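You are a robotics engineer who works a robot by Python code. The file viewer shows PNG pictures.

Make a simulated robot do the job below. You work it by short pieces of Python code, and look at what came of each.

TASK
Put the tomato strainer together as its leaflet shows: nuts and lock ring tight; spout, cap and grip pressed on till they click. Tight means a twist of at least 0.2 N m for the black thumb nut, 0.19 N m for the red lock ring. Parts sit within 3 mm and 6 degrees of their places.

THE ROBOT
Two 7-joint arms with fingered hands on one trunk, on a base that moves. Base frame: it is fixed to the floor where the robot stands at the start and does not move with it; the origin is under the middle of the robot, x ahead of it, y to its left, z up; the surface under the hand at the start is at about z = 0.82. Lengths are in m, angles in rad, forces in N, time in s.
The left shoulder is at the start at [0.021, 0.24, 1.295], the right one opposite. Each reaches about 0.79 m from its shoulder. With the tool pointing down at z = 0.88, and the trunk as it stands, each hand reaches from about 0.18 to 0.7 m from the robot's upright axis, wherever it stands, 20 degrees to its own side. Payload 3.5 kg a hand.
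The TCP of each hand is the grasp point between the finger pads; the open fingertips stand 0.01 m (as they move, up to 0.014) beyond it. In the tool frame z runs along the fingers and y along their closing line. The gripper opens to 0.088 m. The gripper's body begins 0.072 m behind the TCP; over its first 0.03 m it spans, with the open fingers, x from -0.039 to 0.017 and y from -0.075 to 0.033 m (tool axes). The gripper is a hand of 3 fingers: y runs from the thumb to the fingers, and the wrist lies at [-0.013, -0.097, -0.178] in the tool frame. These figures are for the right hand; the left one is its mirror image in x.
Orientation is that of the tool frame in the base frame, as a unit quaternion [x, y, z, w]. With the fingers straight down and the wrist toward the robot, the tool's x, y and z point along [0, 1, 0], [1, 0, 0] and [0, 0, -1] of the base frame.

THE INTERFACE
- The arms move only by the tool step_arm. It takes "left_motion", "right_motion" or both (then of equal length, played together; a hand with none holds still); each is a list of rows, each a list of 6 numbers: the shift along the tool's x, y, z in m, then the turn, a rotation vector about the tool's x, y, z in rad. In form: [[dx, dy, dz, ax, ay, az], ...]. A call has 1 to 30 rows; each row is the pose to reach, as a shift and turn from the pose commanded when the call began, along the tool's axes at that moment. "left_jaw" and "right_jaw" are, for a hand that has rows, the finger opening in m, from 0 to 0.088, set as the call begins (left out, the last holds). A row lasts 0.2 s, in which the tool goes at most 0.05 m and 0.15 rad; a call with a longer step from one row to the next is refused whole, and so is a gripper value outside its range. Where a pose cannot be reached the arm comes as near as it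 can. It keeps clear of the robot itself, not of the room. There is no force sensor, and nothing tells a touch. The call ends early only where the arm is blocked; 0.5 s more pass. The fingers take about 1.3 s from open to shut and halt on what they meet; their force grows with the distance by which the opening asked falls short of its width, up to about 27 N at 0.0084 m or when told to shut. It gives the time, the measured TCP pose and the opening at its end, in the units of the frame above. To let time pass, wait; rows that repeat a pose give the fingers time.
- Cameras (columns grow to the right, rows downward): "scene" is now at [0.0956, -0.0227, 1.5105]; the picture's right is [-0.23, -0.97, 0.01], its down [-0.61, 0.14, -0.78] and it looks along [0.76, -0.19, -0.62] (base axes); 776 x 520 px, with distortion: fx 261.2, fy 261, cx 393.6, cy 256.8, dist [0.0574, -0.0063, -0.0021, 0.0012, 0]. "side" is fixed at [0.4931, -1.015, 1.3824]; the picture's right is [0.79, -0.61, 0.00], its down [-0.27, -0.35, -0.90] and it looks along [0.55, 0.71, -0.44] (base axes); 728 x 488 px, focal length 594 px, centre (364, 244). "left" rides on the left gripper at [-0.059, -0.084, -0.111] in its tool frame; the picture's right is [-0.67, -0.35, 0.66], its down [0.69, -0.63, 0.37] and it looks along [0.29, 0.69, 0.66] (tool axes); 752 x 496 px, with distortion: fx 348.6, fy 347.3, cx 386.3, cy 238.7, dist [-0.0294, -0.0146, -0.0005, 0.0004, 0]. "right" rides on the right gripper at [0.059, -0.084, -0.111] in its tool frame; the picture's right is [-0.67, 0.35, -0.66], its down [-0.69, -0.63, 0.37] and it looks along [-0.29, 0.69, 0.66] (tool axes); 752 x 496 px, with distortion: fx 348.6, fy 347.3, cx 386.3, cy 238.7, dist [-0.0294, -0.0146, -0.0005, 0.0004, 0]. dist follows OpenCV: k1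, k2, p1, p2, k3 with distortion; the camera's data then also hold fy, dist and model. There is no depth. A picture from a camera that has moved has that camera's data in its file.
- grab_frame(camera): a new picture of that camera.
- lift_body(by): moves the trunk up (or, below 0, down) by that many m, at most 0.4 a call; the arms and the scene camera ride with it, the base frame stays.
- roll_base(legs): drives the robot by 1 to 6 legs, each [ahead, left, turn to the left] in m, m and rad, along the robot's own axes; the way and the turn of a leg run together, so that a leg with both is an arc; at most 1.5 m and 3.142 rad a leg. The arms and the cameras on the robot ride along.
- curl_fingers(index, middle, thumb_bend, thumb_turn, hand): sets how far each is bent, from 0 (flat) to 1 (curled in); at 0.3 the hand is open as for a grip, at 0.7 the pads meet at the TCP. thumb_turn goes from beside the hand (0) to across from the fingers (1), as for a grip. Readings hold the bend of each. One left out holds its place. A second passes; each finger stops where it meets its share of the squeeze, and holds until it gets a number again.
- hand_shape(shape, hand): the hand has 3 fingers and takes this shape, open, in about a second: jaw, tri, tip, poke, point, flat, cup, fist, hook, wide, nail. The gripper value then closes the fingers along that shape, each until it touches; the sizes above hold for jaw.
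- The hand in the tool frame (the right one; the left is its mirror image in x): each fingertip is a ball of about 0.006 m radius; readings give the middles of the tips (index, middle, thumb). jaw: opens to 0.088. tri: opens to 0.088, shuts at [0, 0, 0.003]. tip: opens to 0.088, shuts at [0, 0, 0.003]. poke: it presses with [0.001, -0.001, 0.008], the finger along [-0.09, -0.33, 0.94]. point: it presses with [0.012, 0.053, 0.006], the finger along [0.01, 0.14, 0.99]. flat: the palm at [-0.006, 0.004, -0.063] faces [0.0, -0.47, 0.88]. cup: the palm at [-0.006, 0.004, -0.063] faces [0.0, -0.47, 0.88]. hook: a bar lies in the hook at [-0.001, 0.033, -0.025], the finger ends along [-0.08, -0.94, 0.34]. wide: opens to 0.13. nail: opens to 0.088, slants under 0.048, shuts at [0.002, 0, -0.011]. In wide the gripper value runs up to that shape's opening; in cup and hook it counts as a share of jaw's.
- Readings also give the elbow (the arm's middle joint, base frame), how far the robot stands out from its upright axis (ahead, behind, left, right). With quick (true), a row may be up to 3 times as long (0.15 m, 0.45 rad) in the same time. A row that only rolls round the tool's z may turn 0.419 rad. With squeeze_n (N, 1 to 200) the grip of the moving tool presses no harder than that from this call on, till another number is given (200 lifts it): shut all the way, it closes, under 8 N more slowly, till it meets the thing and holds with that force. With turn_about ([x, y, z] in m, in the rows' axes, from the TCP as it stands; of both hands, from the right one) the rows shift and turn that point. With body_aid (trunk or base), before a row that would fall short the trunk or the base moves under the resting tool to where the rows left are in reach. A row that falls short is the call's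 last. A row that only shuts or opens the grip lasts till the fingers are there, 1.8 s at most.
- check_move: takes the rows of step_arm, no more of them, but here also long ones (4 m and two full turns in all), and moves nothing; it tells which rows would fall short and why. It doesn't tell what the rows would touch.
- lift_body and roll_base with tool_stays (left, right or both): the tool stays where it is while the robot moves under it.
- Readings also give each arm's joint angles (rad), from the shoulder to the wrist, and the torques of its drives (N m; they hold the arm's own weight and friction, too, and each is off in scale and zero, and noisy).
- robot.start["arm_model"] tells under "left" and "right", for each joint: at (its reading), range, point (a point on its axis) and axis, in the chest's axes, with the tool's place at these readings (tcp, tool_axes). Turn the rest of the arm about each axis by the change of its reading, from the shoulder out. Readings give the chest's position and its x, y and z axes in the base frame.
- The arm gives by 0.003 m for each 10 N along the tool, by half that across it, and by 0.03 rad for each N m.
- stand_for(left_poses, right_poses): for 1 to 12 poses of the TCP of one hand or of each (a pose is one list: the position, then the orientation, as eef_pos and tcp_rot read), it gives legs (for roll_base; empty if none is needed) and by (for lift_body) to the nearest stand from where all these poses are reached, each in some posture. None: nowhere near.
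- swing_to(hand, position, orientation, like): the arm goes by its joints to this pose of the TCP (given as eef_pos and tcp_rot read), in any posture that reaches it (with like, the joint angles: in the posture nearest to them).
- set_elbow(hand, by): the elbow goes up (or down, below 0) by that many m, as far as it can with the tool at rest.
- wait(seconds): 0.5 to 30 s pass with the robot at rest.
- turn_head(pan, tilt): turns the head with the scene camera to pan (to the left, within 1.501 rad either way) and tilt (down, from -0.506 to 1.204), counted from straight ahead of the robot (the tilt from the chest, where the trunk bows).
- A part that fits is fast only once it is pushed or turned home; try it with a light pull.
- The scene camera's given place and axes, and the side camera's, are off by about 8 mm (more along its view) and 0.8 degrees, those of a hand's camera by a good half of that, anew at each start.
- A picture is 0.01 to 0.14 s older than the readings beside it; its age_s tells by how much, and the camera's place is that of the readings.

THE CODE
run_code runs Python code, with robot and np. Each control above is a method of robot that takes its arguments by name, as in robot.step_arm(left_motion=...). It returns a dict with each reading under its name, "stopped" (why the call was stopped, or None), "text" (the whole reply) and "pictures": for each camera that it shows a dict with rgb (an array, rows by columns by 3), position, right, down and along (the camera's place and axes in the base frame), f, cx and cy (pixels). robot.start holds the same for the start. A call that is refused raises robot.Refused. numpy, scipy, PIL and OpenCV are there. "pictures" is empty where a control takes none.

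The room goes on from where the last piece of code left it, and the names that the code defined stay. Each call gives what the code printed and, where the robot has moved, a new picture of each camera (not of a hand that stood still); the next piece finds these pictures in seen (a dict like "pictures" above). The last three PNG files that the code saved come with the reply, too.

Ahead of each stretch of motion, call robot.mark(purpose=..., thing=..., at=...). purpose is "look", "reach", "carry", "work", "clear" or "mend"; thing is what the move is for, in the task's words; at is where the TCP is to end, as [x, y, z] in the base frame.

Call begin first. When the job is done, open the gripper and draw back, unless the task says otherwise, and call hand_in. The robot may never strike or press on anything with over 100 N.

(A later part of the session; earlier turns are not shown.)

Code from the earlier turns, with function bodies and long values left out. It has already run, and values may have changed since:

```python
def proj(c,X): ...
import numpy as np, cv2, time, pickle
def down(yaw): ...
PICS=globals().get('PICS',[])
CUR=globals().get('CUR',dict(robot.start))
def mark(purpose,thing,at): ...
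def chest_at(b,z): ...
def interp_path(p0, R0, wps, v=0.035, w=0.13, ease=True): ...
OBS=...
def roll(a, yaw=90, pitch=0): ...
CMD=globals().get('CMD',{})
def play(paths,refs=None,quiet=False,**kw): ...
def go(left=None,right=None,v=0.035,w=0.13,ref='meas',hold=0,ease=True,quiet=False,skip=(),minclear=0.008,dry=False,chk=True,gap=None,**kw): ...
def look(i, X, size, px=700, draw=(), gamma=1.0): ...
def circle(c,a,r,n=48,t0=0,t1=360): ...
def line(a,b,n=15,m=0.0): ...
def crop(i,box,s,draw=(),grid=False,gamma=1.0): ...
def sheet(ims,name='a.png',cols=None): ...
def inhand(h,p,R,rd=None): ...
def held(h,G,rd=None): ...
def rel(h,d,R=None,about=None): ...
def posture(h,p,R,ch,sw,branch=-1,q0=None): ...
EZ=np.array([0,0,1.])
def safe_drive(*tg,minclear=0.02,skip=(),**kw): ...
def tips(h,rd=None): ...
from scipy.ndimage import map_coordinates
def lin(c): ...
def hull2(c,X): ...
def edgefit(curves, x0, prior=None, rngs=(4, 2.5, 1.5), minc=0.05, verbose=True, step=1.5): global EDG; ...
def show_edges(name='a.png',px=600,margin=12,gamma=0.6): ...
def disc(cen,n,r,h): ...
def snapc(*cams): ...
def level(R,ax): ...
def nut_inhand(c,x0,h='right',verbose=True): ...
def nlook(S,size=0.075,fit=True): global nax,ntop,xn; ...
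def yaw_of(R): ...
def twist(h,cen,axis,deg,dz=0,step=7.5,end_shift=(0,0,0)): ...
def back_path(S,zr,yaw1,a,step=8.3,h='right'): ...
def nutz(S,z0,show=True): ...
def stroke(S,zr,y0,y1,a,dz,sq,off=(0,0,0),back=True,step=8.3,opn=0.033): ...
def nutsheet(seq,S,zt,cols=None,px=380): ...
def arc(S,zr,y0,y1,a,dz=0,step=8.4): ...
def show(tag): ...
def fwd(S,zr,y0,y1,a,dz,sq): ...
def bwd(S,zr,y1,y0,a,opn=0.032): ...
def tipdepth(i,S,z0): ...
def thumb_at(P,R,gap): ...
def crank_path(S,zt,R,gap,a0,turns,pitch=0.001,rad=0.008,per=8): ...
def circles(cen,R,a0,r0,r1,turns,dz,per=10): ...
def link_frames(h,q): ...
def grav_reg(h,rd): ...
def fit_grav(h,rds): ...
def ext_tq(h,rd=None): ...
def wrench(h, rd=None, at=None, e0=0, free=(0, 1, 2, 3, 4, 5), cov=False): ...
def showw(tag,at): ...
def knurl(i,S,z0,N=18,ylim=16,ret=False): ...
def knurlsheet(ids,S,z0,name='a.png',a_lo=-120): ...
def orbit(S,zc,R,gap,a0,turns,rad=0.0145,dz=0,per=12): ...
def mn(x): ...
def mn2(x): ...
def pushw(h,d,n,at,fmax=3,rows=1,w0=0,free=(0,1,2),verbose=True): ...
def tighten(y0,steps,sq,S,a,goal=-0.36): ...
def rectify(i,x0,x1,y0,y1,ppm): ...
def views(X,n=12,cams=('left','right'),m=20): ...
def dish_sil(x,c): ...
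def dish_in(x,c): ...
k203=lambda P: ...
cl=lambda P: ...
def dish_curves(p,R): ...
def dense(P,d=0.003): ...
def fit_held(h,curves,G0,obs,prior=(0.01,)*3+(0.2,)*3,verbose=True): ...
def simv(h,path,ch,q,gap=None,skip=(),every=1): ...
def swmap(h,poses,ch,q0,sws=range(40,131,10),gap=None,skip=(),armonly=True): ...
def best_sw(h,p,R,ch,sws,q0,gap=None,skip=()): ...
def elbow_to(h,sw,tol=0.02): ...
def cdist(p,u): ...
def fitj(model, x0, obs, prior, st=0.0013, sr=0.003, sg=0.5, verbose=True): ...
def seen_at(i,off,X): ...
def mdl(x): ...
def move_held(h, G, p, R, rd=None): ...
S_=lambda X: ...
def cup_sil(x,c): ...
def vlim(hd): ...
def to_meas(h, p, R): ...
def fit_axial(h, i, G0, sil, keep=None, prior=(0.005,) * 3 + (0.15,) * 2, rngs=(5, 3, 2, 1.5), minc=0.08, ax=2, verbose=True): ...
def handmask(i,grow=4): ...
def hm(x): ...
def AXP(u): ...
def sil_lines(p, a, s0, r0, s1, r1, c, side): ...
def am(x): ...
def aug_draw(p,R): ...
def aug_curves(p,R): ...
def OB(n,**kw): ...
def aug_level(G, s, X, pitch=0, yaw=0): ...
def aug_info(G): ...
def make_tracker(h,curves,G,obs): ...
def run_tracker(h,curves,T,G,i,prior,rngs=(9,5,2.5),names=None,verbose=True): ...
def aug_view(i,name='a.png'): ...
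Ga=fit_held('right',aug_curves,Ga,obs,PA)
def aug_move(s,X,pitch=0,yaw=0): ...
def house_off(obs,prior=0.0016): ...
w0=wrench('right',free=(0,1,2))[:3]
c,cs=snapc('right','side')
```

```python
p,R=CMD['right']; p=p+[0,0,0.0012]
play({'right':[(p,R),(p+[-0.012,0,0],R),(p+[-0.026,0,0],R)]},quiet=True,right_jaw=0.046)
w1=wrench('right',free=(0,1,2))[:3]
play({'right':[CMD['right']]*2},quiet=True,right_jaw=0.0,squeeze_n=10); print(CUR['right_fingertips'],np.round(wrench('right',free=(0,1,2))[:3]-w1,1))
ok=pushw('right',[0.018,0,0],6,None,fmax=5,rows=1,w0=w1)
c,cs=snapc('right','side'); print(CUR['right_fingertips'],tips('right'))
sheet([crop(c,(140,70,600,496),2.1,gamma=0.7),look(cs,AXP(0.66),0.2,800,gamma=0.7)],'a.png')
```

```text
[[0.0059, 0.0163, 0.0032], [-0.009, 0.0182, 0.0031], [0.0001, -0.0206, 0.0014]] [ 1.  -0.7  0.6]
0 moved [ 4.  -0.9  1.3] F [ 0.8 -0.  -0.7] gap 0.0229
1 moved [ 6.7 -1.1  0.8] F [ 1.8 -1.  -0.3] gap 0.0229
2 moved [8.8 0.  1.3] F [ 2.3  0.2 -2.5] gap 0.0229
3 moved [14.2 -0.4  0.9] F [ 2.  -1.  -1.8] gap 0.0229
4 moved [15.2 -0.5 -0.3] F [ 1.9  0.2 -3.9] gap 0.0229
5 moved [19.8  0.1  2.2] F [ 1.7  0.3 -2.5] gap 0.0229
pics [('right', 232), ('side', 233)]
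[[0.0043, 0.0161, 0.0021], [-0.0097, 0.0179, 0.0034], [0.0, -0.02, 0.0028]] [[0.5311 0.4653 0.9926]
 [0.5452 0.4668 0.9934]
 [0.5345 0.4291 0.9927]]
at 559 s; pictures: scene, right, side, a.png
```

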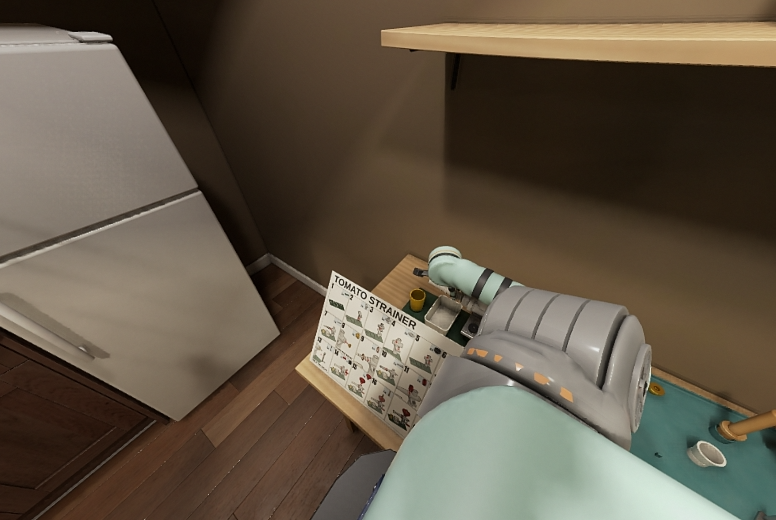

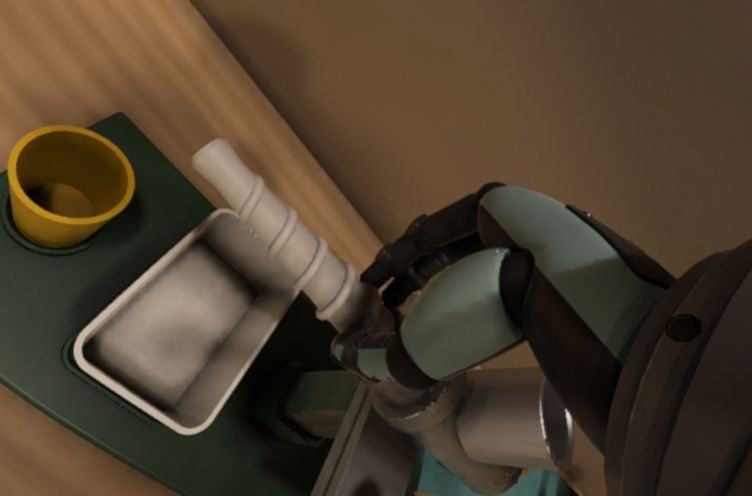

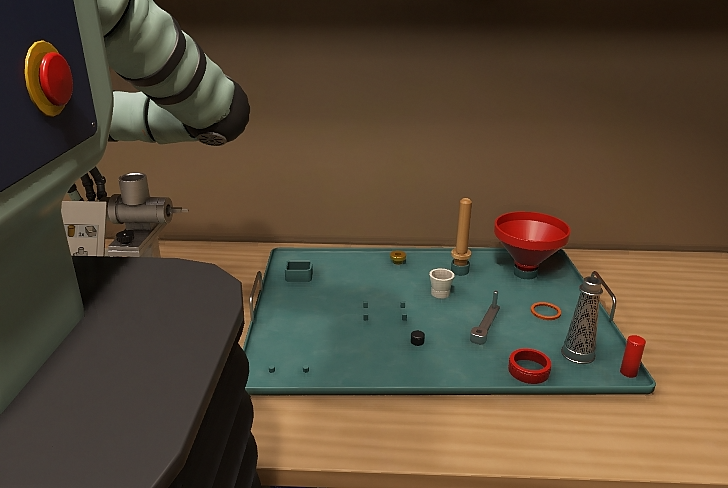

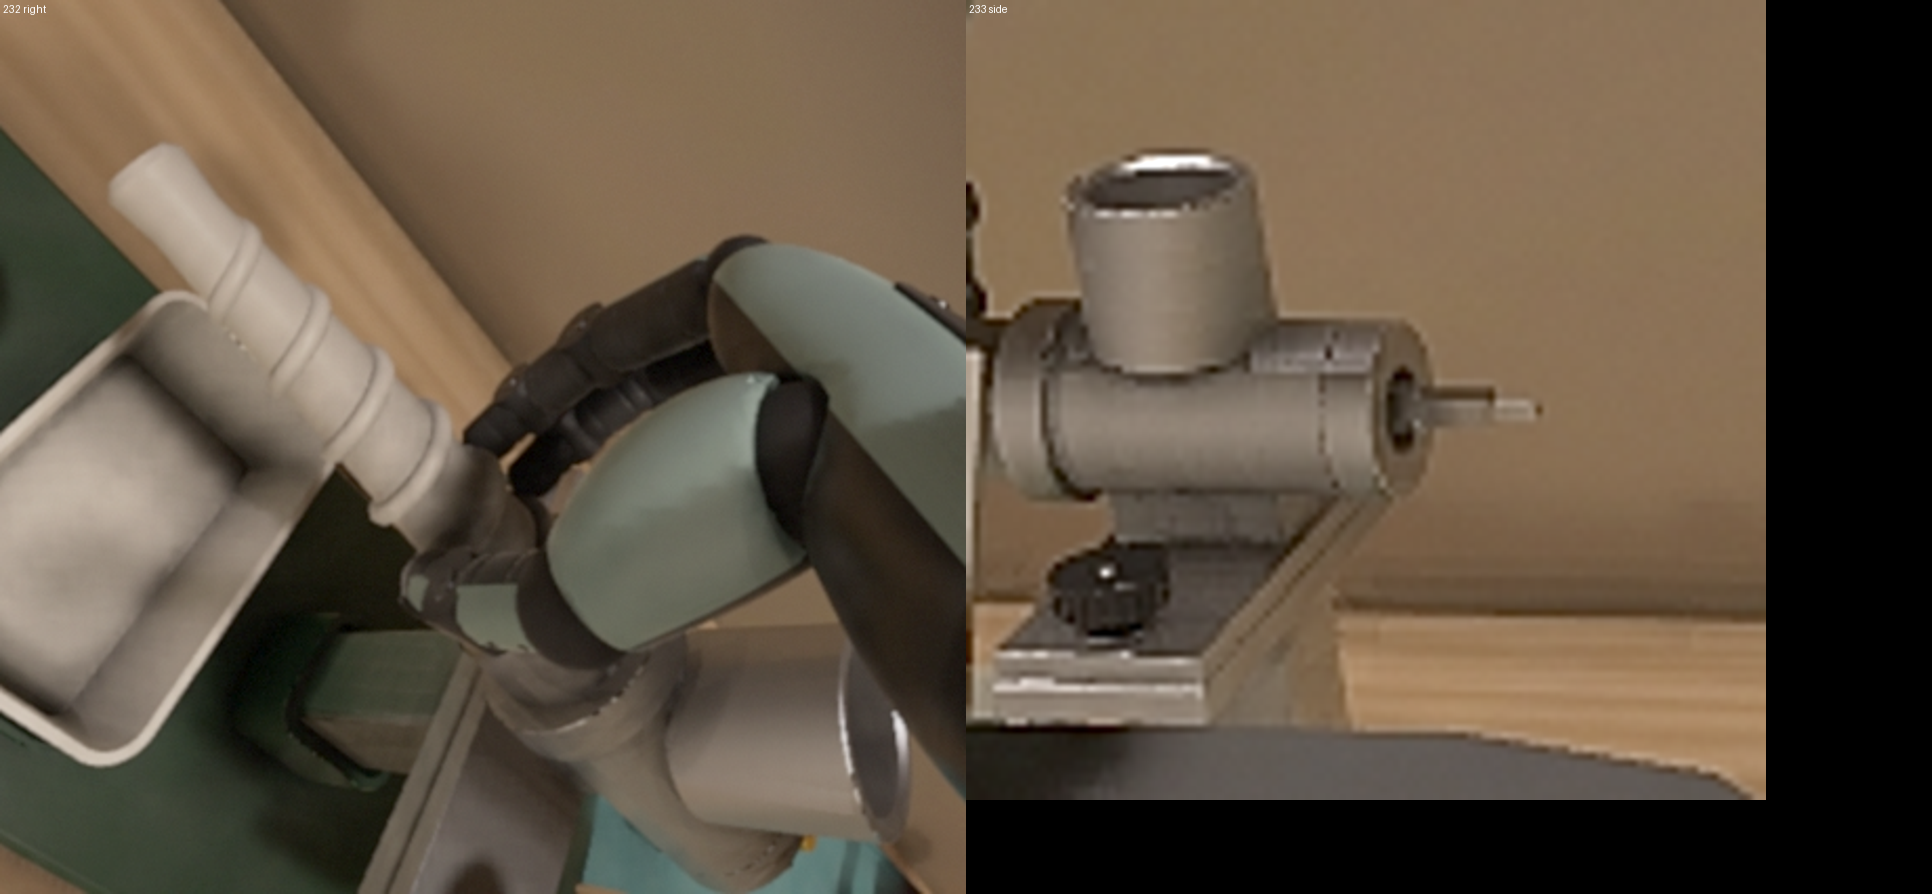

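```python
def shaft_end(cs):
    # U of the shaft end from the side camera's profile along the axis
    us=np.arange(0.68,0.73,0.0002); P=proj(cs,np.array([AXP(u) for u in us])); L=lin(cs)
    I=np.stack([map_coordinates(L[...,k],[P[:,1],P[:,0]],order=1) for k in range(3)],-1); d=np.linalg.norm(I-I[-10:].mean(0),axis=1)
    return us[np.nonzero(d>0.06)[0].max()]
print(shaft_end(PICS[231]),shaft_end(PICS[233]))
for k in range(4):
    ok=pushw('right',[0.0025,0,0],1,None,fmax=5,rows=1,w0=w1); cs,=snapc('side'); print('end',shaft_end(cs),tips('right')[1])
    if not ok: break
sheet([look(cs,AXP(0.66),0.2,800,gamma=0.7)],'a.png')
```

```text
0.698999999999998 0.7039999999999974
0 moved [ 0.6 -0.4  0.7] F [ 1.3  0.7 -2.4] gap 0.0237
pics [('side', 234)]
end 0.7061999999999972 [0.5457 0.4664 0.9941]
0 moved [ 2.4 -0.6  0.6] F [ 3.4 -0.4 -2.5] gap 0.0239
pics [('side', 235)]
end 0.7095999999999968 [0.5482 0.4658 0.9947]
0 moved [2.5 1.3 0.1] F [ 5.6  0.1 -2.1] gap 0.024
pics [('side', 236)]
end 0.7107999999999967 [0.5507 0.4671 0.9948]
at 560 s; pictures: scene, right, side, a.png
```

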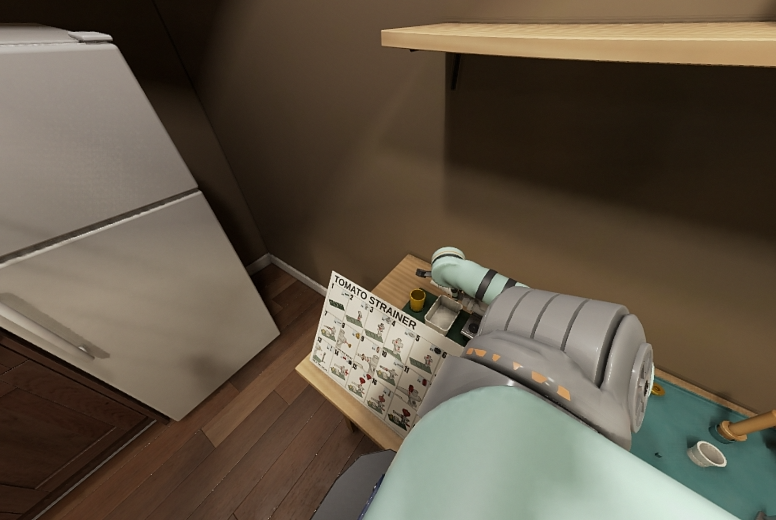

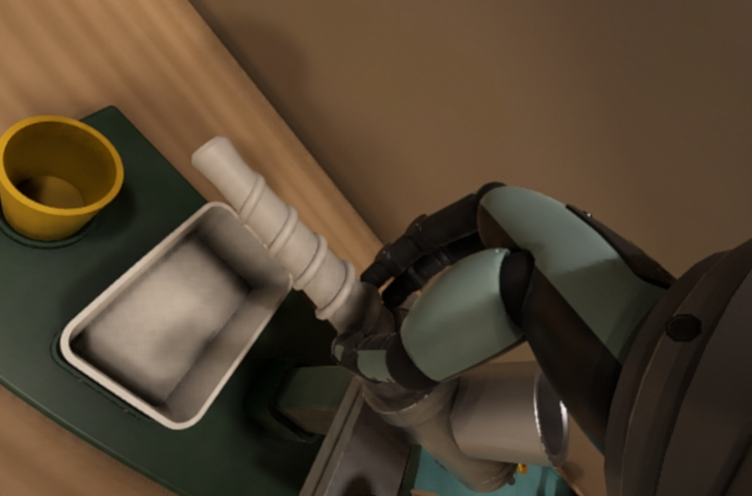

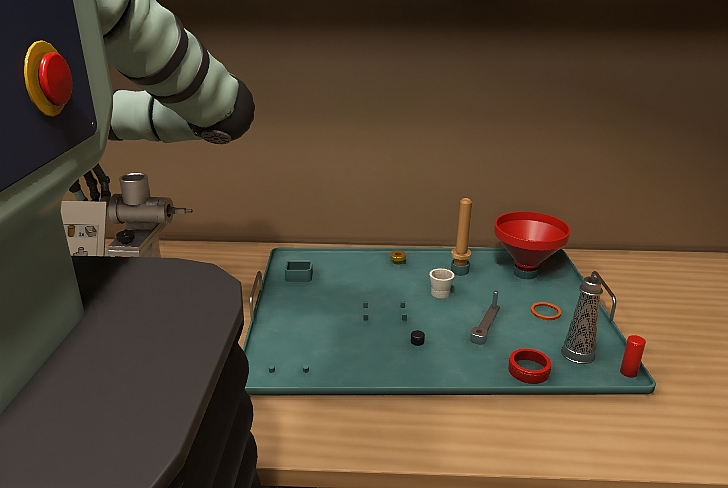

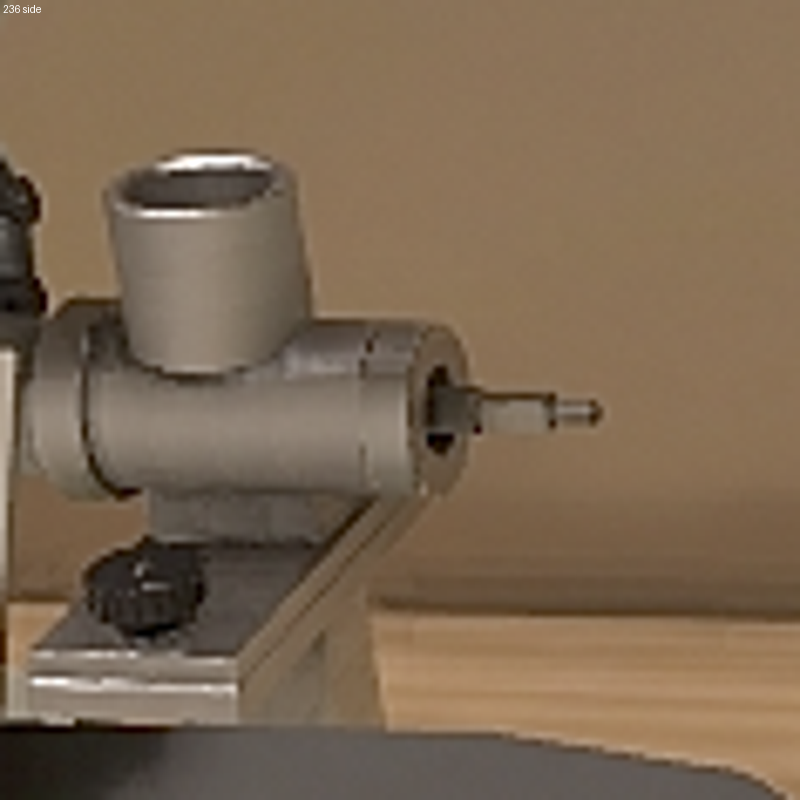

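```python
p,R=CMD['right']
mark('clear','auger',p+[-0.01,0,0.06])
play({'right':[(p,R),(p,R),(p+[-0.001,0,0.002],R)]},quiet=True,right_jaw=0.054); print(CUR['right_finger_gap'])
p,R=CMD['right']
go(right=[(p+[-0.004,0,0.03],R),(p+[-0.006,0,0.06],R)],ref='cmd',v=0.02,skip=('h',))
c,cs=snapc('right','side'); print('end',shaft_end(cs))
OBS['augerT']=('c',AXP(0.448),AXP(0.50),0.0115); OBS['augerM']=('c',AXP(0.50),AXP(0.558),0.0162); OBS['shaft']=('c',AXP(0.668),AXP(0.711),0.005)
Ah=AXP(0.4495)
sheet([crop(c,(100,100,560,496),2.1,draw=aug_draw(Ah,np.eye(3)),gamma=0.7),look(cs,AXP(0.66),0.2,800,gamma=0.7)],'a.png')
Xb=np.array([1.0621,0.5832,0.836]); vb=views(Xb,20)
sheet([look(i,Xb,0.06,480,gamma=0.7) for i in vb[:8]],'b.png',4)
```

```text
0.0552
right n 5 err 0.0000 margin j4 0.44 | q [-0.45  0.8   0.39  2.07  1.11 -2.34  2.24] elb [0.799 0.326 1.196] | postP/finger 56 nutF/finger 59 nutN/thumb 71 postS/finger 72
right t 563.4 [0.5334 0.4492 1.0559] dp [ 1.4 -0.7  1.3] dr [-3.  2. -1.] gap 0.0554 elb [0.799 0.328 1.196] q [-0.47  0.81  0.41  2.08  1.13 -2.34  2.24] chz 1.381
pics [('right', 237), ('side', 238)]
end 0.7067999999999971
[(3266, 115, 'r', 73, 75), (2371, 173, 'r', 49, 87), (2156, 125, 'r', 39, 107), (2007, 172, 'r', 58, 90), (1777, 106, 'r', 34, 161), (1676, 127, 'r', 51, 106), (1614, 107, 'r', 41, 163), (1452, 23, 'r', 52, 71), (1433, 204, 'r', 33, 56), (1227, 203, 'r', 44, 56), (1034, 220, 'r', 23, 64), (990, 110, 'r', 67, 119), (880, 102, 'r', 65, 150), (719, 206, 'r', 52, 29), (706, 215, 'r', 24, 101), (664, 222, 'r', 44, 36), (618, 91, 'r', 10, 128), (545, 87, 'r', 30, 128), (535, 78, 'r', 30, 24), (503, 230, 'r', 23, 20)]
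at 563 s; pictures: scene, right, side, a.png, b.png
```

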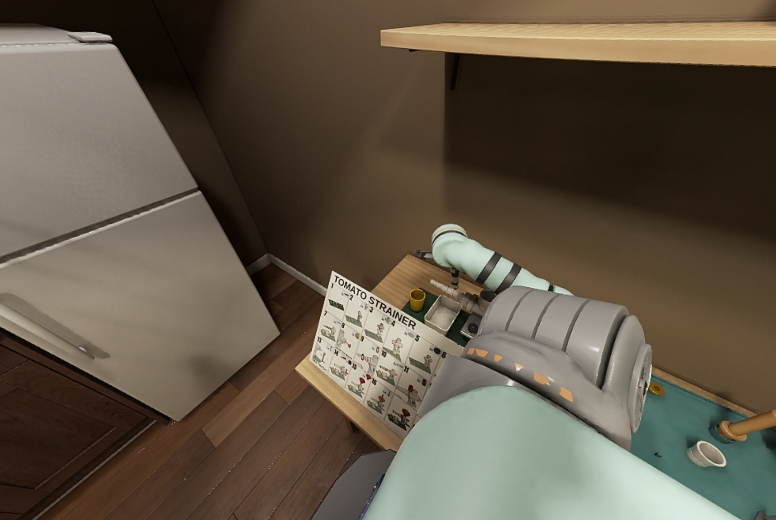

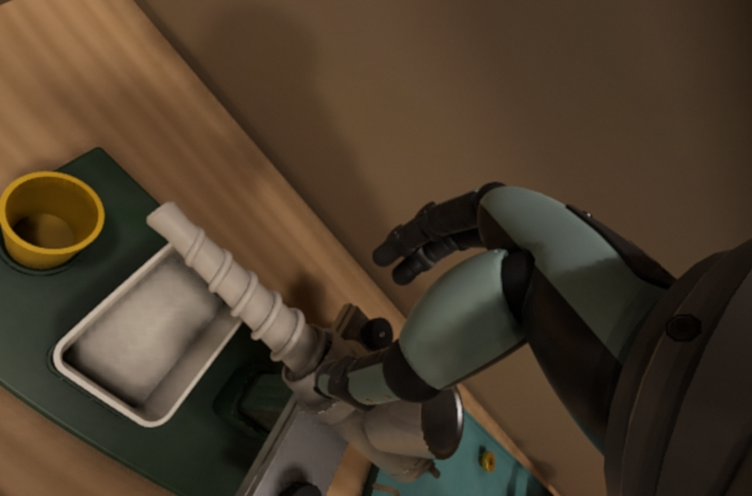

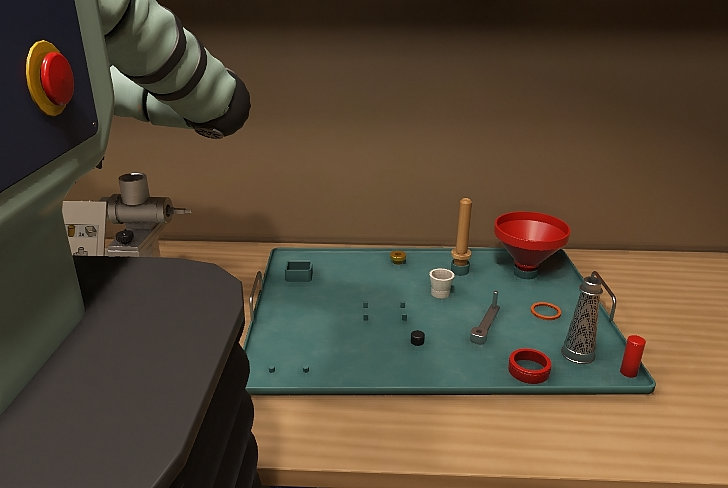

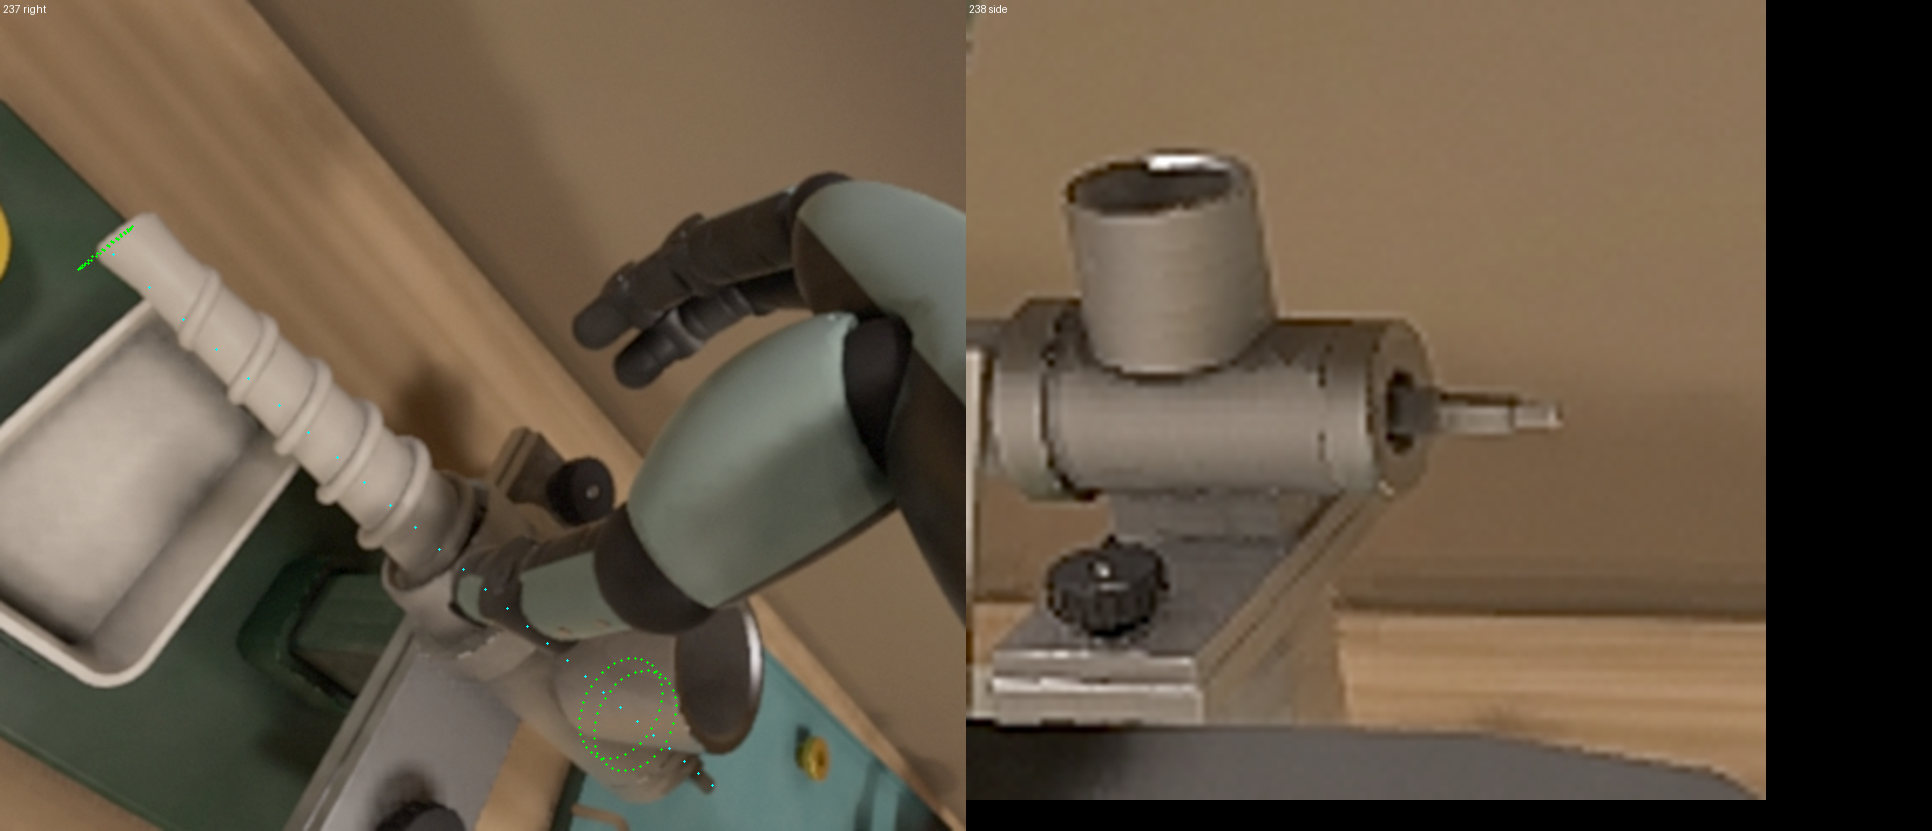

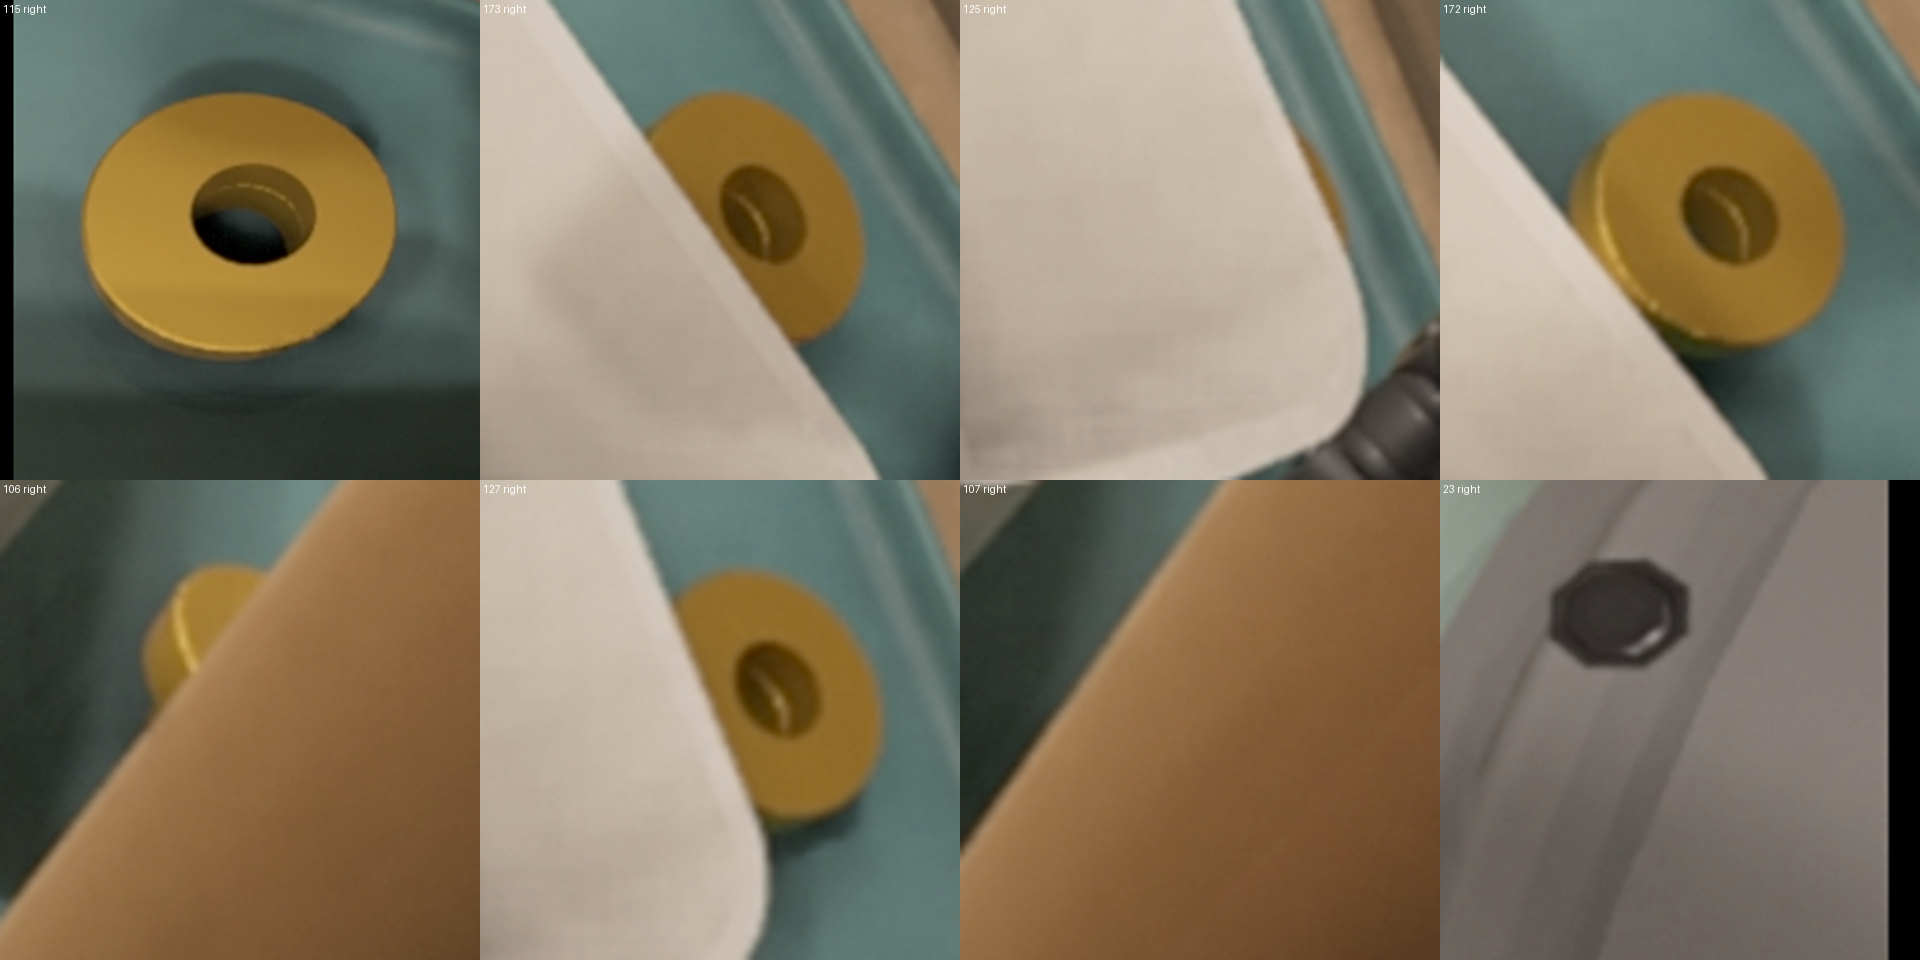

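```python
def bush_top(x,c): return proj(c,circle(x[:3],EZ,x[3],48))
def bush_bore(x,c): return proj(c,circle(x[:3],EZ,x[4],48))
def bush_sil(x,c): return hull2(c,disc(x[:3],EZ,x[3],x[5]))
xq=edgefit([(i,f,None) for i in (115,102) for f in (bush_sil,bush_bore)]+[(172,bush_bore,None)],[1.0621,0.5832,0.8459,0.0158,0.006,0.008],prior=[.005,.005,.002,.002,.002,.002],rngs=(4,2.5,1.5)); show_edges('a.png')
Bc=np.array([1.0621,0.5832,0.8459]); qs=np.array(CUR['right_joint angles'])
RB=roll(-90,90); print(RB)
for U in (1.04,1.1,1.16):
    ch=chest_at([U,-0.133,180],1.379); pl=Bc+[0,0,-0.002]
    q,e=posture('right',pl,down(90),ch,70,q0=qs); print(U,np.round(q,2),e)
    path=interp_path(pl,down(90),[(pl+[-0.02,-0.02,0.07],down(90)),(AXP(0.76),RB),(AXP(0.675),RB)])
    _=simv('right',path,ch,q,gap=0.03,skip=('bush','shaft'),every=4)
```

```text
edgefit [1.062  0.583  0.8481 0.0152 0.0062 0.0101] sd [0.01 0.04 0.12 0.02 0.01 0.13] n [299, 124, 48, 24, 55] med [0.18, 0.09, 0.34, 0.45, 0.53]
[[-0.  0. -1.]
 [ 0.  1.  0.]
 [ 1. -0. -0.]]
1.04 [-0.57  0.49  0.68  1.14  0.47 -0.75  1.03] 2.6154055928022734e-16
0 [1.058 0.579 0.86 ] e 0.000 [-0.6   0.47  0.7   1.24  0.49 -0.83  1.06] m j1 0.56 sw 69 tray/finger 23 table/finger 30
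4 [0.989 0.541 0.928] e 0.000 [-0.68  0.36  0.77  1.62  0.65 -0.91  1.16] m j1 0.47 sw 63 wall/finger 82 tray/finger 89
8 [0.898 0.503 0.953] e 0.000 [-0.64  0.25  0.71  1.67  0.8  -0.5   1.07] m j1 0.51 sw 60 holder/finger 88 tray/finger 111
12 [0.806 0.464 0.978] e 0.000 [-0.6   0.36  0.39  1.54  0.96  0.21  0.95] m j1 0.56 sw 66 handleL/finger 88 holder/finger 116
16 [0.692 0.445 0.99 ] e 0.000 [-0.3   0.4   0.24  1.3   0.87  0.51  0.97] m j2 0.80 sw 51 hTube/finger 14 hNeck/finger 47
17 [0.675 0.445 0.99 ] e 0.000 [-0.25  0.4   0.24  1.26  0.87  0.5   0.95] m j2 0.80 sw 48 hTube/finger -3 hNeck/finger 30
1.1 [-0.5   0.57  0.54  1.14  0.41 -0.83  1.26] 2.256937335133141e-16
0 [1.058 0.579 0.86 ] e 0.000 [-0.52  0.56  0.56  1.23  0.44 -0.91  1.28] m j1 0.63 sw 69 tray/finger 23 table/finger 30
4 [0.989 0.541 0.928] e 0.000 [-0.6   0.46  0.64  1.61  0.56 -0.98  1.38] m j1 0.55 sw 63 wall/finger 82 tray/finger 89
8 [0.898 0.503 0.953] e 0.000 [-0.53  0.31  0.63  1.64  0.55 -0.55  1.35] m j1 0.62 sw 54 holder/finger 88 tray/finger 111
12 [0.806 0.464 0.978] e 0.000 [-0.39  0.26  0.52  1.49  0.54  0.04  1.26] m j2 0.66 sw 45 handleL/finger 88 holder/finger 116
16 [0.692 0.445 0.99 ] e 0.000 [-0.08  0.28  0.43  1.15  0.48  0.39  1.2 ] m j2 0.69 sw 30 hTube/finger 14 hNeck/finger 47
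17 [0.675 0.445 0.99 ] e 0.000 [-0.03  0.29  0.43  1.09  0.47  0.4   1.19] m j2 0.69 sw 27 hTube/finger -3 hNeck/finger 30
1.16 [-0.39  0.65  0.39  1.09  0.4  -0.91  1.43] 1.3232641950409334e-16
0 [1.058 0.579 0.86 ] e 0.000 [-0.42  0.65  0.42  1.19  0.43 -0.99  1.45] m j1 0.73 sw 69 tray/finger 23 table/finger 30
4 [0.989 0.541 0.928] e 0.000 [-0.5   0.56  0.51  1.55  0.5  -1.05  1.57] m j1 0.66 sw 60 wall/finger 82 tray/finger 89
8 [0.898 0.503 0.953] e 0.000 [-0.42  0.4   0.54  1.58  0.35 -0.6   1.6 ] m j1 0.73 sw 51 holder/finger 88 tray/finger 111
12 [0.806 0.464 0.978] e 0.000 [-0.22  0.24  0.56  1.39  0.18 -0.01  1.53] m j2 0.64 sw 30 handleL/finger 88 holder/finger 116
16 [0.692 0.445 0.99 ] e 0.000 [0.15 0.25 0.58 0.93 0.09 0.41 1.4 ] m j2 0.65 sw 12 hTube/finger 14 hNeck/finger 47
17 [0.675 0.445 0.99 ] e 0.000 [0.21 0.27 0.59 0.84 0.08 0.44 1.38] m j2 0.67 sw 9 hTube/finger -3 hNeck/finger 30
at 563 s; pictures: a.png
```

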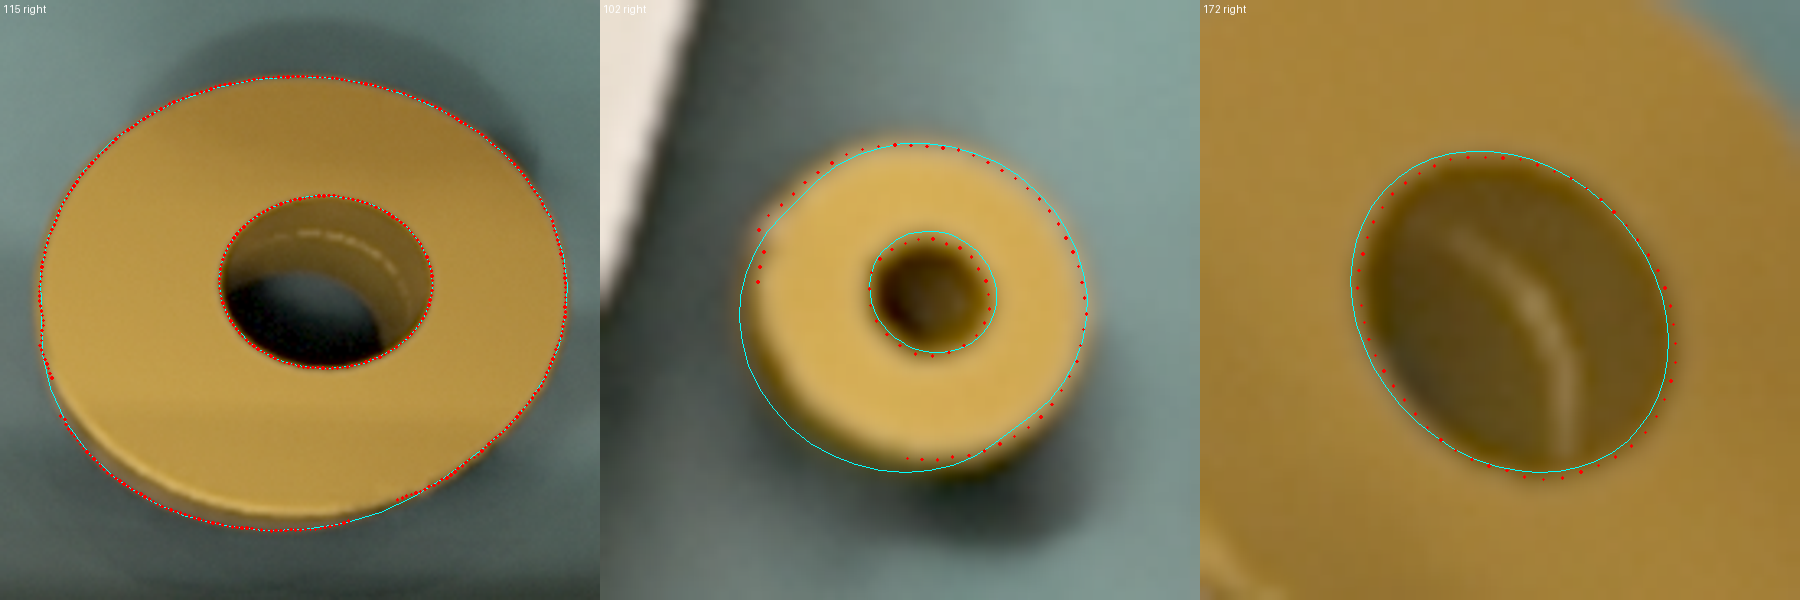

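```python
Bc=np.array([1.062,0.583,0.847]); mark('reach','brass bushing',Bc)
go(right=[(np.array([0.54,0.46,1.085]),down(90))],ref='cmd')
r=safe_drive([1.085,-0.134,180.]); assert not r['stopped']
go(right=[(Bc+[-0.02,-0.01,0.10],down(90)),(Bc+[0,0,0.035],down(90))],ref='cmd',right_jaw=0.052)
c,=snapc('right'); i=c['id']
def bush_sil(x,c): return hull2(c,np.r_[disc(x[:3],EZ,x[3],x[5])])
km=handmask(i)
xq=edgefit([(i,bush_sil,km),(i,bush_bore,km),(115,bush_sil,None),(115,bush_bore,None)],[*Bc,0.0153,0.006,0.009],prior=[.005,.005,.002,.002,.002,.002],rngs=(4,2.5,1.5)); show_edges('a.png',px=800)
```

```text
right n 2 err 0.0000 margin j4 0.35 | q [-0.58  0.81  0.55  2.16  1.09 -2.13  2.14] elb [0.833 0.326 1.215] | hTube/thumb 55 augerM/thumb 58 hNeck/finger 59 hCollar/thumb 62
right t 564.8 [0.5413 0.4596 1.0856] dp [ 1.3 -0.4  0.6] dr [ 1. -4.  1.] gap 0.0554 elb [0.834 0.326 1.218] q [-0.59  0.81  0.56  2.18  1.1  -2.14  2.14] chz 1.380
drive left fridge/finger 598 table/thumb 629 leaflet/thumb 639
drive right hNeck/thumb 40 hCollar/thumb 72 hTube/thumb 75
base margin 0.004
base [  1.0876  -0.1407 179.8028]
right n 10 err 0.0000 margin j4 0.37 | q [-0.65  0.7   0.42  1.29  0.55 -0.87  1.45] elb [1.235 0.294 1.201] | bush/finger 30 wall/finger 36 tray/finger 46 table/finger 53
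right t 570.0 [1.0622 0.5832 0.8815] dp [ 0.2  0.2 -0.5] dr [-5.  2.  3.] gap 0.0537 elb [1.233 0.293 1.195] q [-0.64  0.69  0.44  1.3   0.56 -0.88  1.42] chz 1.380
pics [('right', 239)]
edgefit [1.0621 0.5832 0.8474 0.0154 0.0062 0.0099] sd [0.01 0.04 0.12 0.02 0.01 0.1 ] n [105, 17, 299, 124] med [0.43, 0.88, 0.22, 0.08]
at 570 s; pictures: scene, right, left, side, a.png
```

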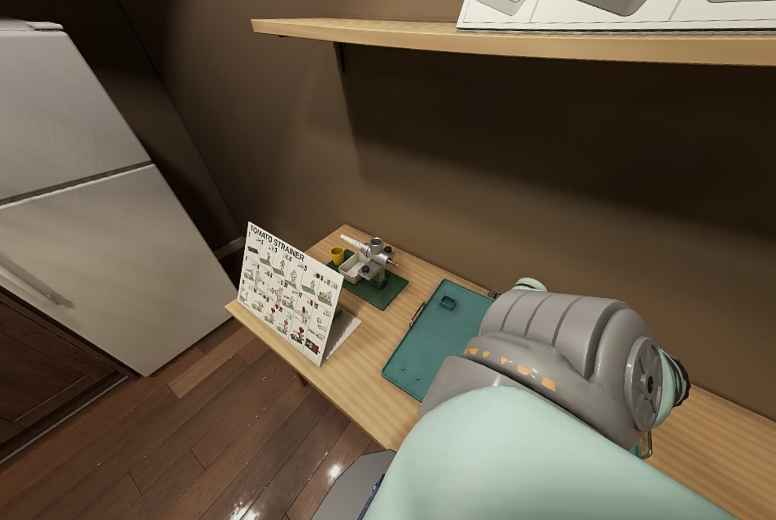

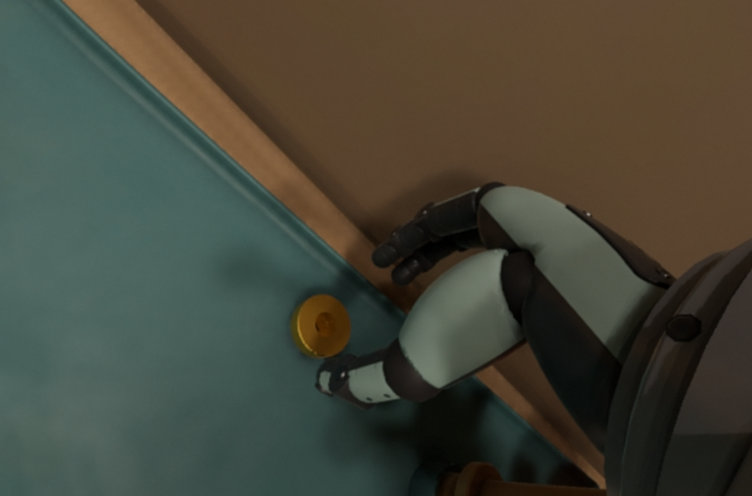

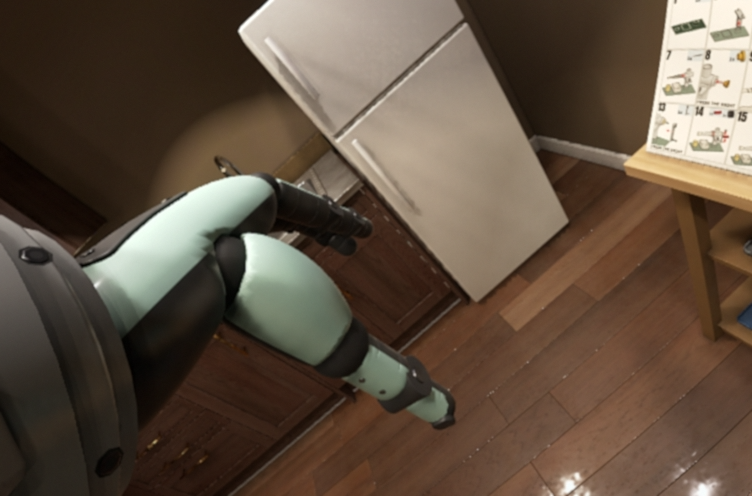

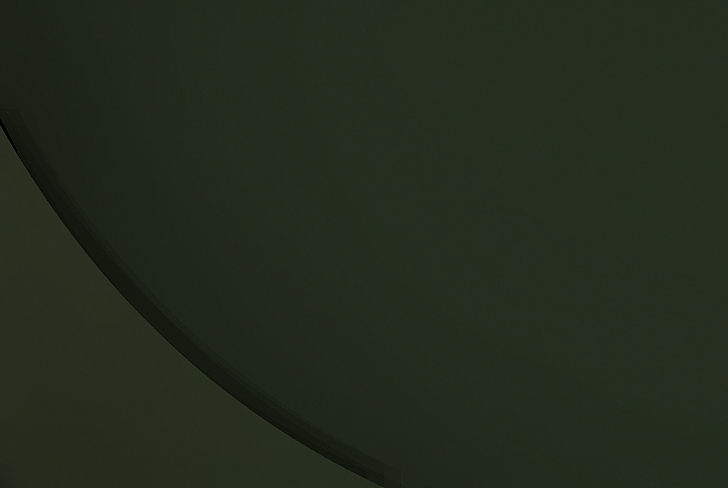

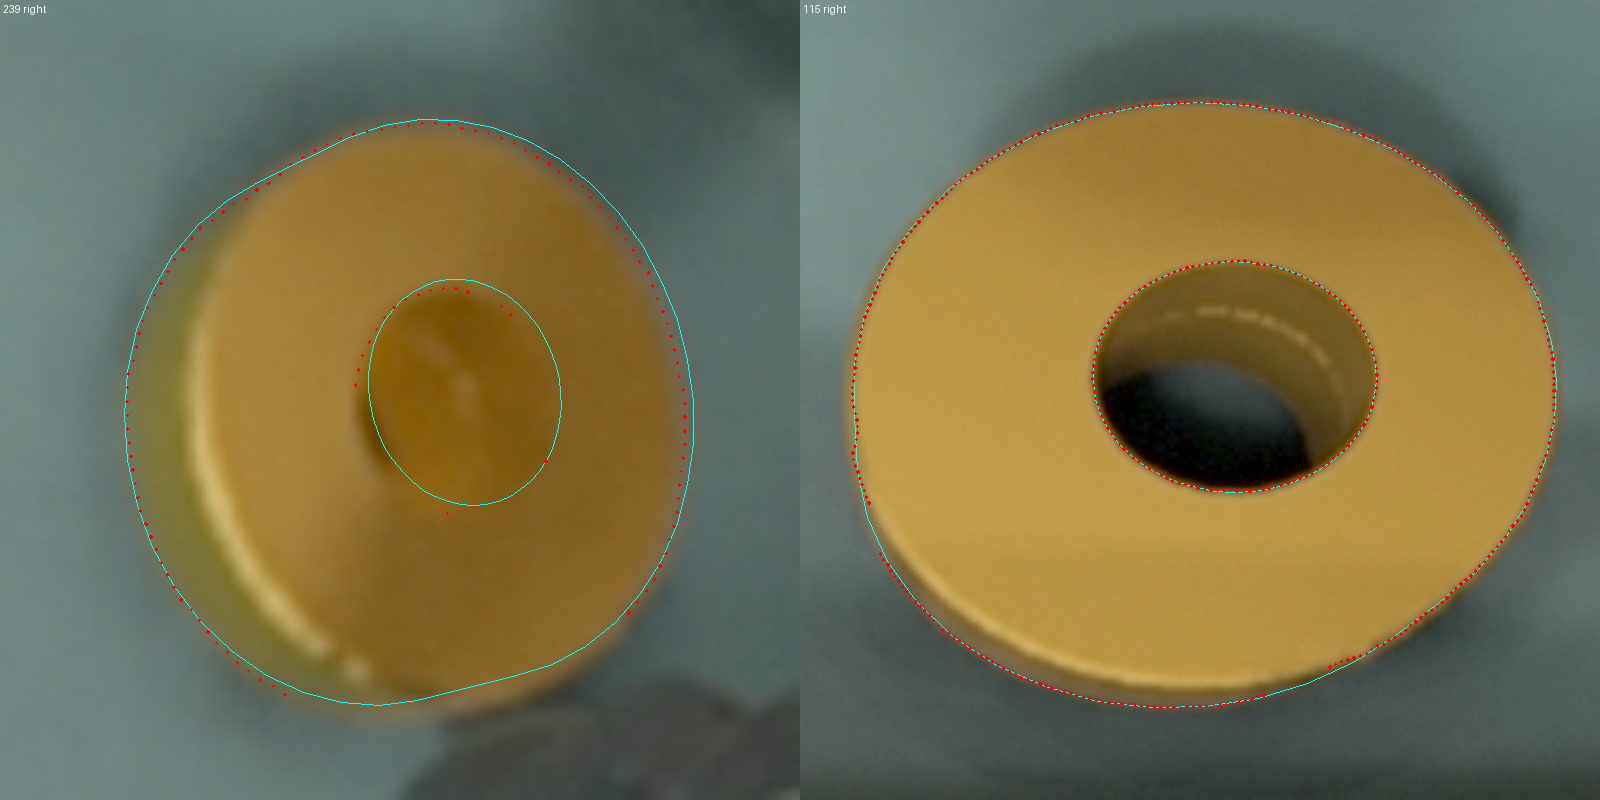

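```python
BM=dict(r=0.0154,t=0.0095,ri=0.0061,rs=0.0098,h=0.021)
Bc=np.array([1.0623,0.5826,0.8472]); RG=down(90)
pG=Bc-[0,0,0.0047]-RG@[-0.0012,-0.0005,0.0028]
tg=to_meas('right',pG,RG)
go(right=[(tg[0]+[0,0,0.012],tg[1]),tg],ref='cmd',v=0.015,skip=('bush',),minclear=0.004)
print(tips('right'))
c0,=snapc('right')
x=edgefit([(c0['id'],lambda x,c:hull2(c,disc(x[:3],EZ,BM['r'],BM['t'])),handmask(c0['id']))],Bc,prior=[.004,.004,.0012],rngs=(4,2.5,1.5)); show_edges('a.png',px=700)
print('in tool',inhand('right',x[:3],np.eye(3))[0])
```

```text
right n 4 err 0.0000 margin j1 0.53 | q [-0.54  0.67  0.39  1.13  0.46 -0.78  1.41] elb [1.213 0.29  1.179] | tray/finger 10 table/finger 17 wall/finger 35 pusher/wrist 70
right t 571.1 [1.0607 0.5836 0.8458] dp [ 0.6  0.  -0.5] dr [-0.  5. -1.] gap 0.0537 elb [1.217 0.291 1.182] q [-0.55  0.67  0.39  1.14  0.47 -0.77  1.41] chz 1.380
[[1.0559 0.6162 0.8422]
 [1.0693 0.6151 0.843 ]
 [1.0606 0.5519 0.8425]]
pics [('right', 240)]
edgefit [1.0618 0.5859 0.8444] sd [0.1  0.17 0.22] n [108] med [0.26]
in tool [-0.0005  0.0001  0.0017]
at 571 s; pictures: scene, right, side, a.png
```

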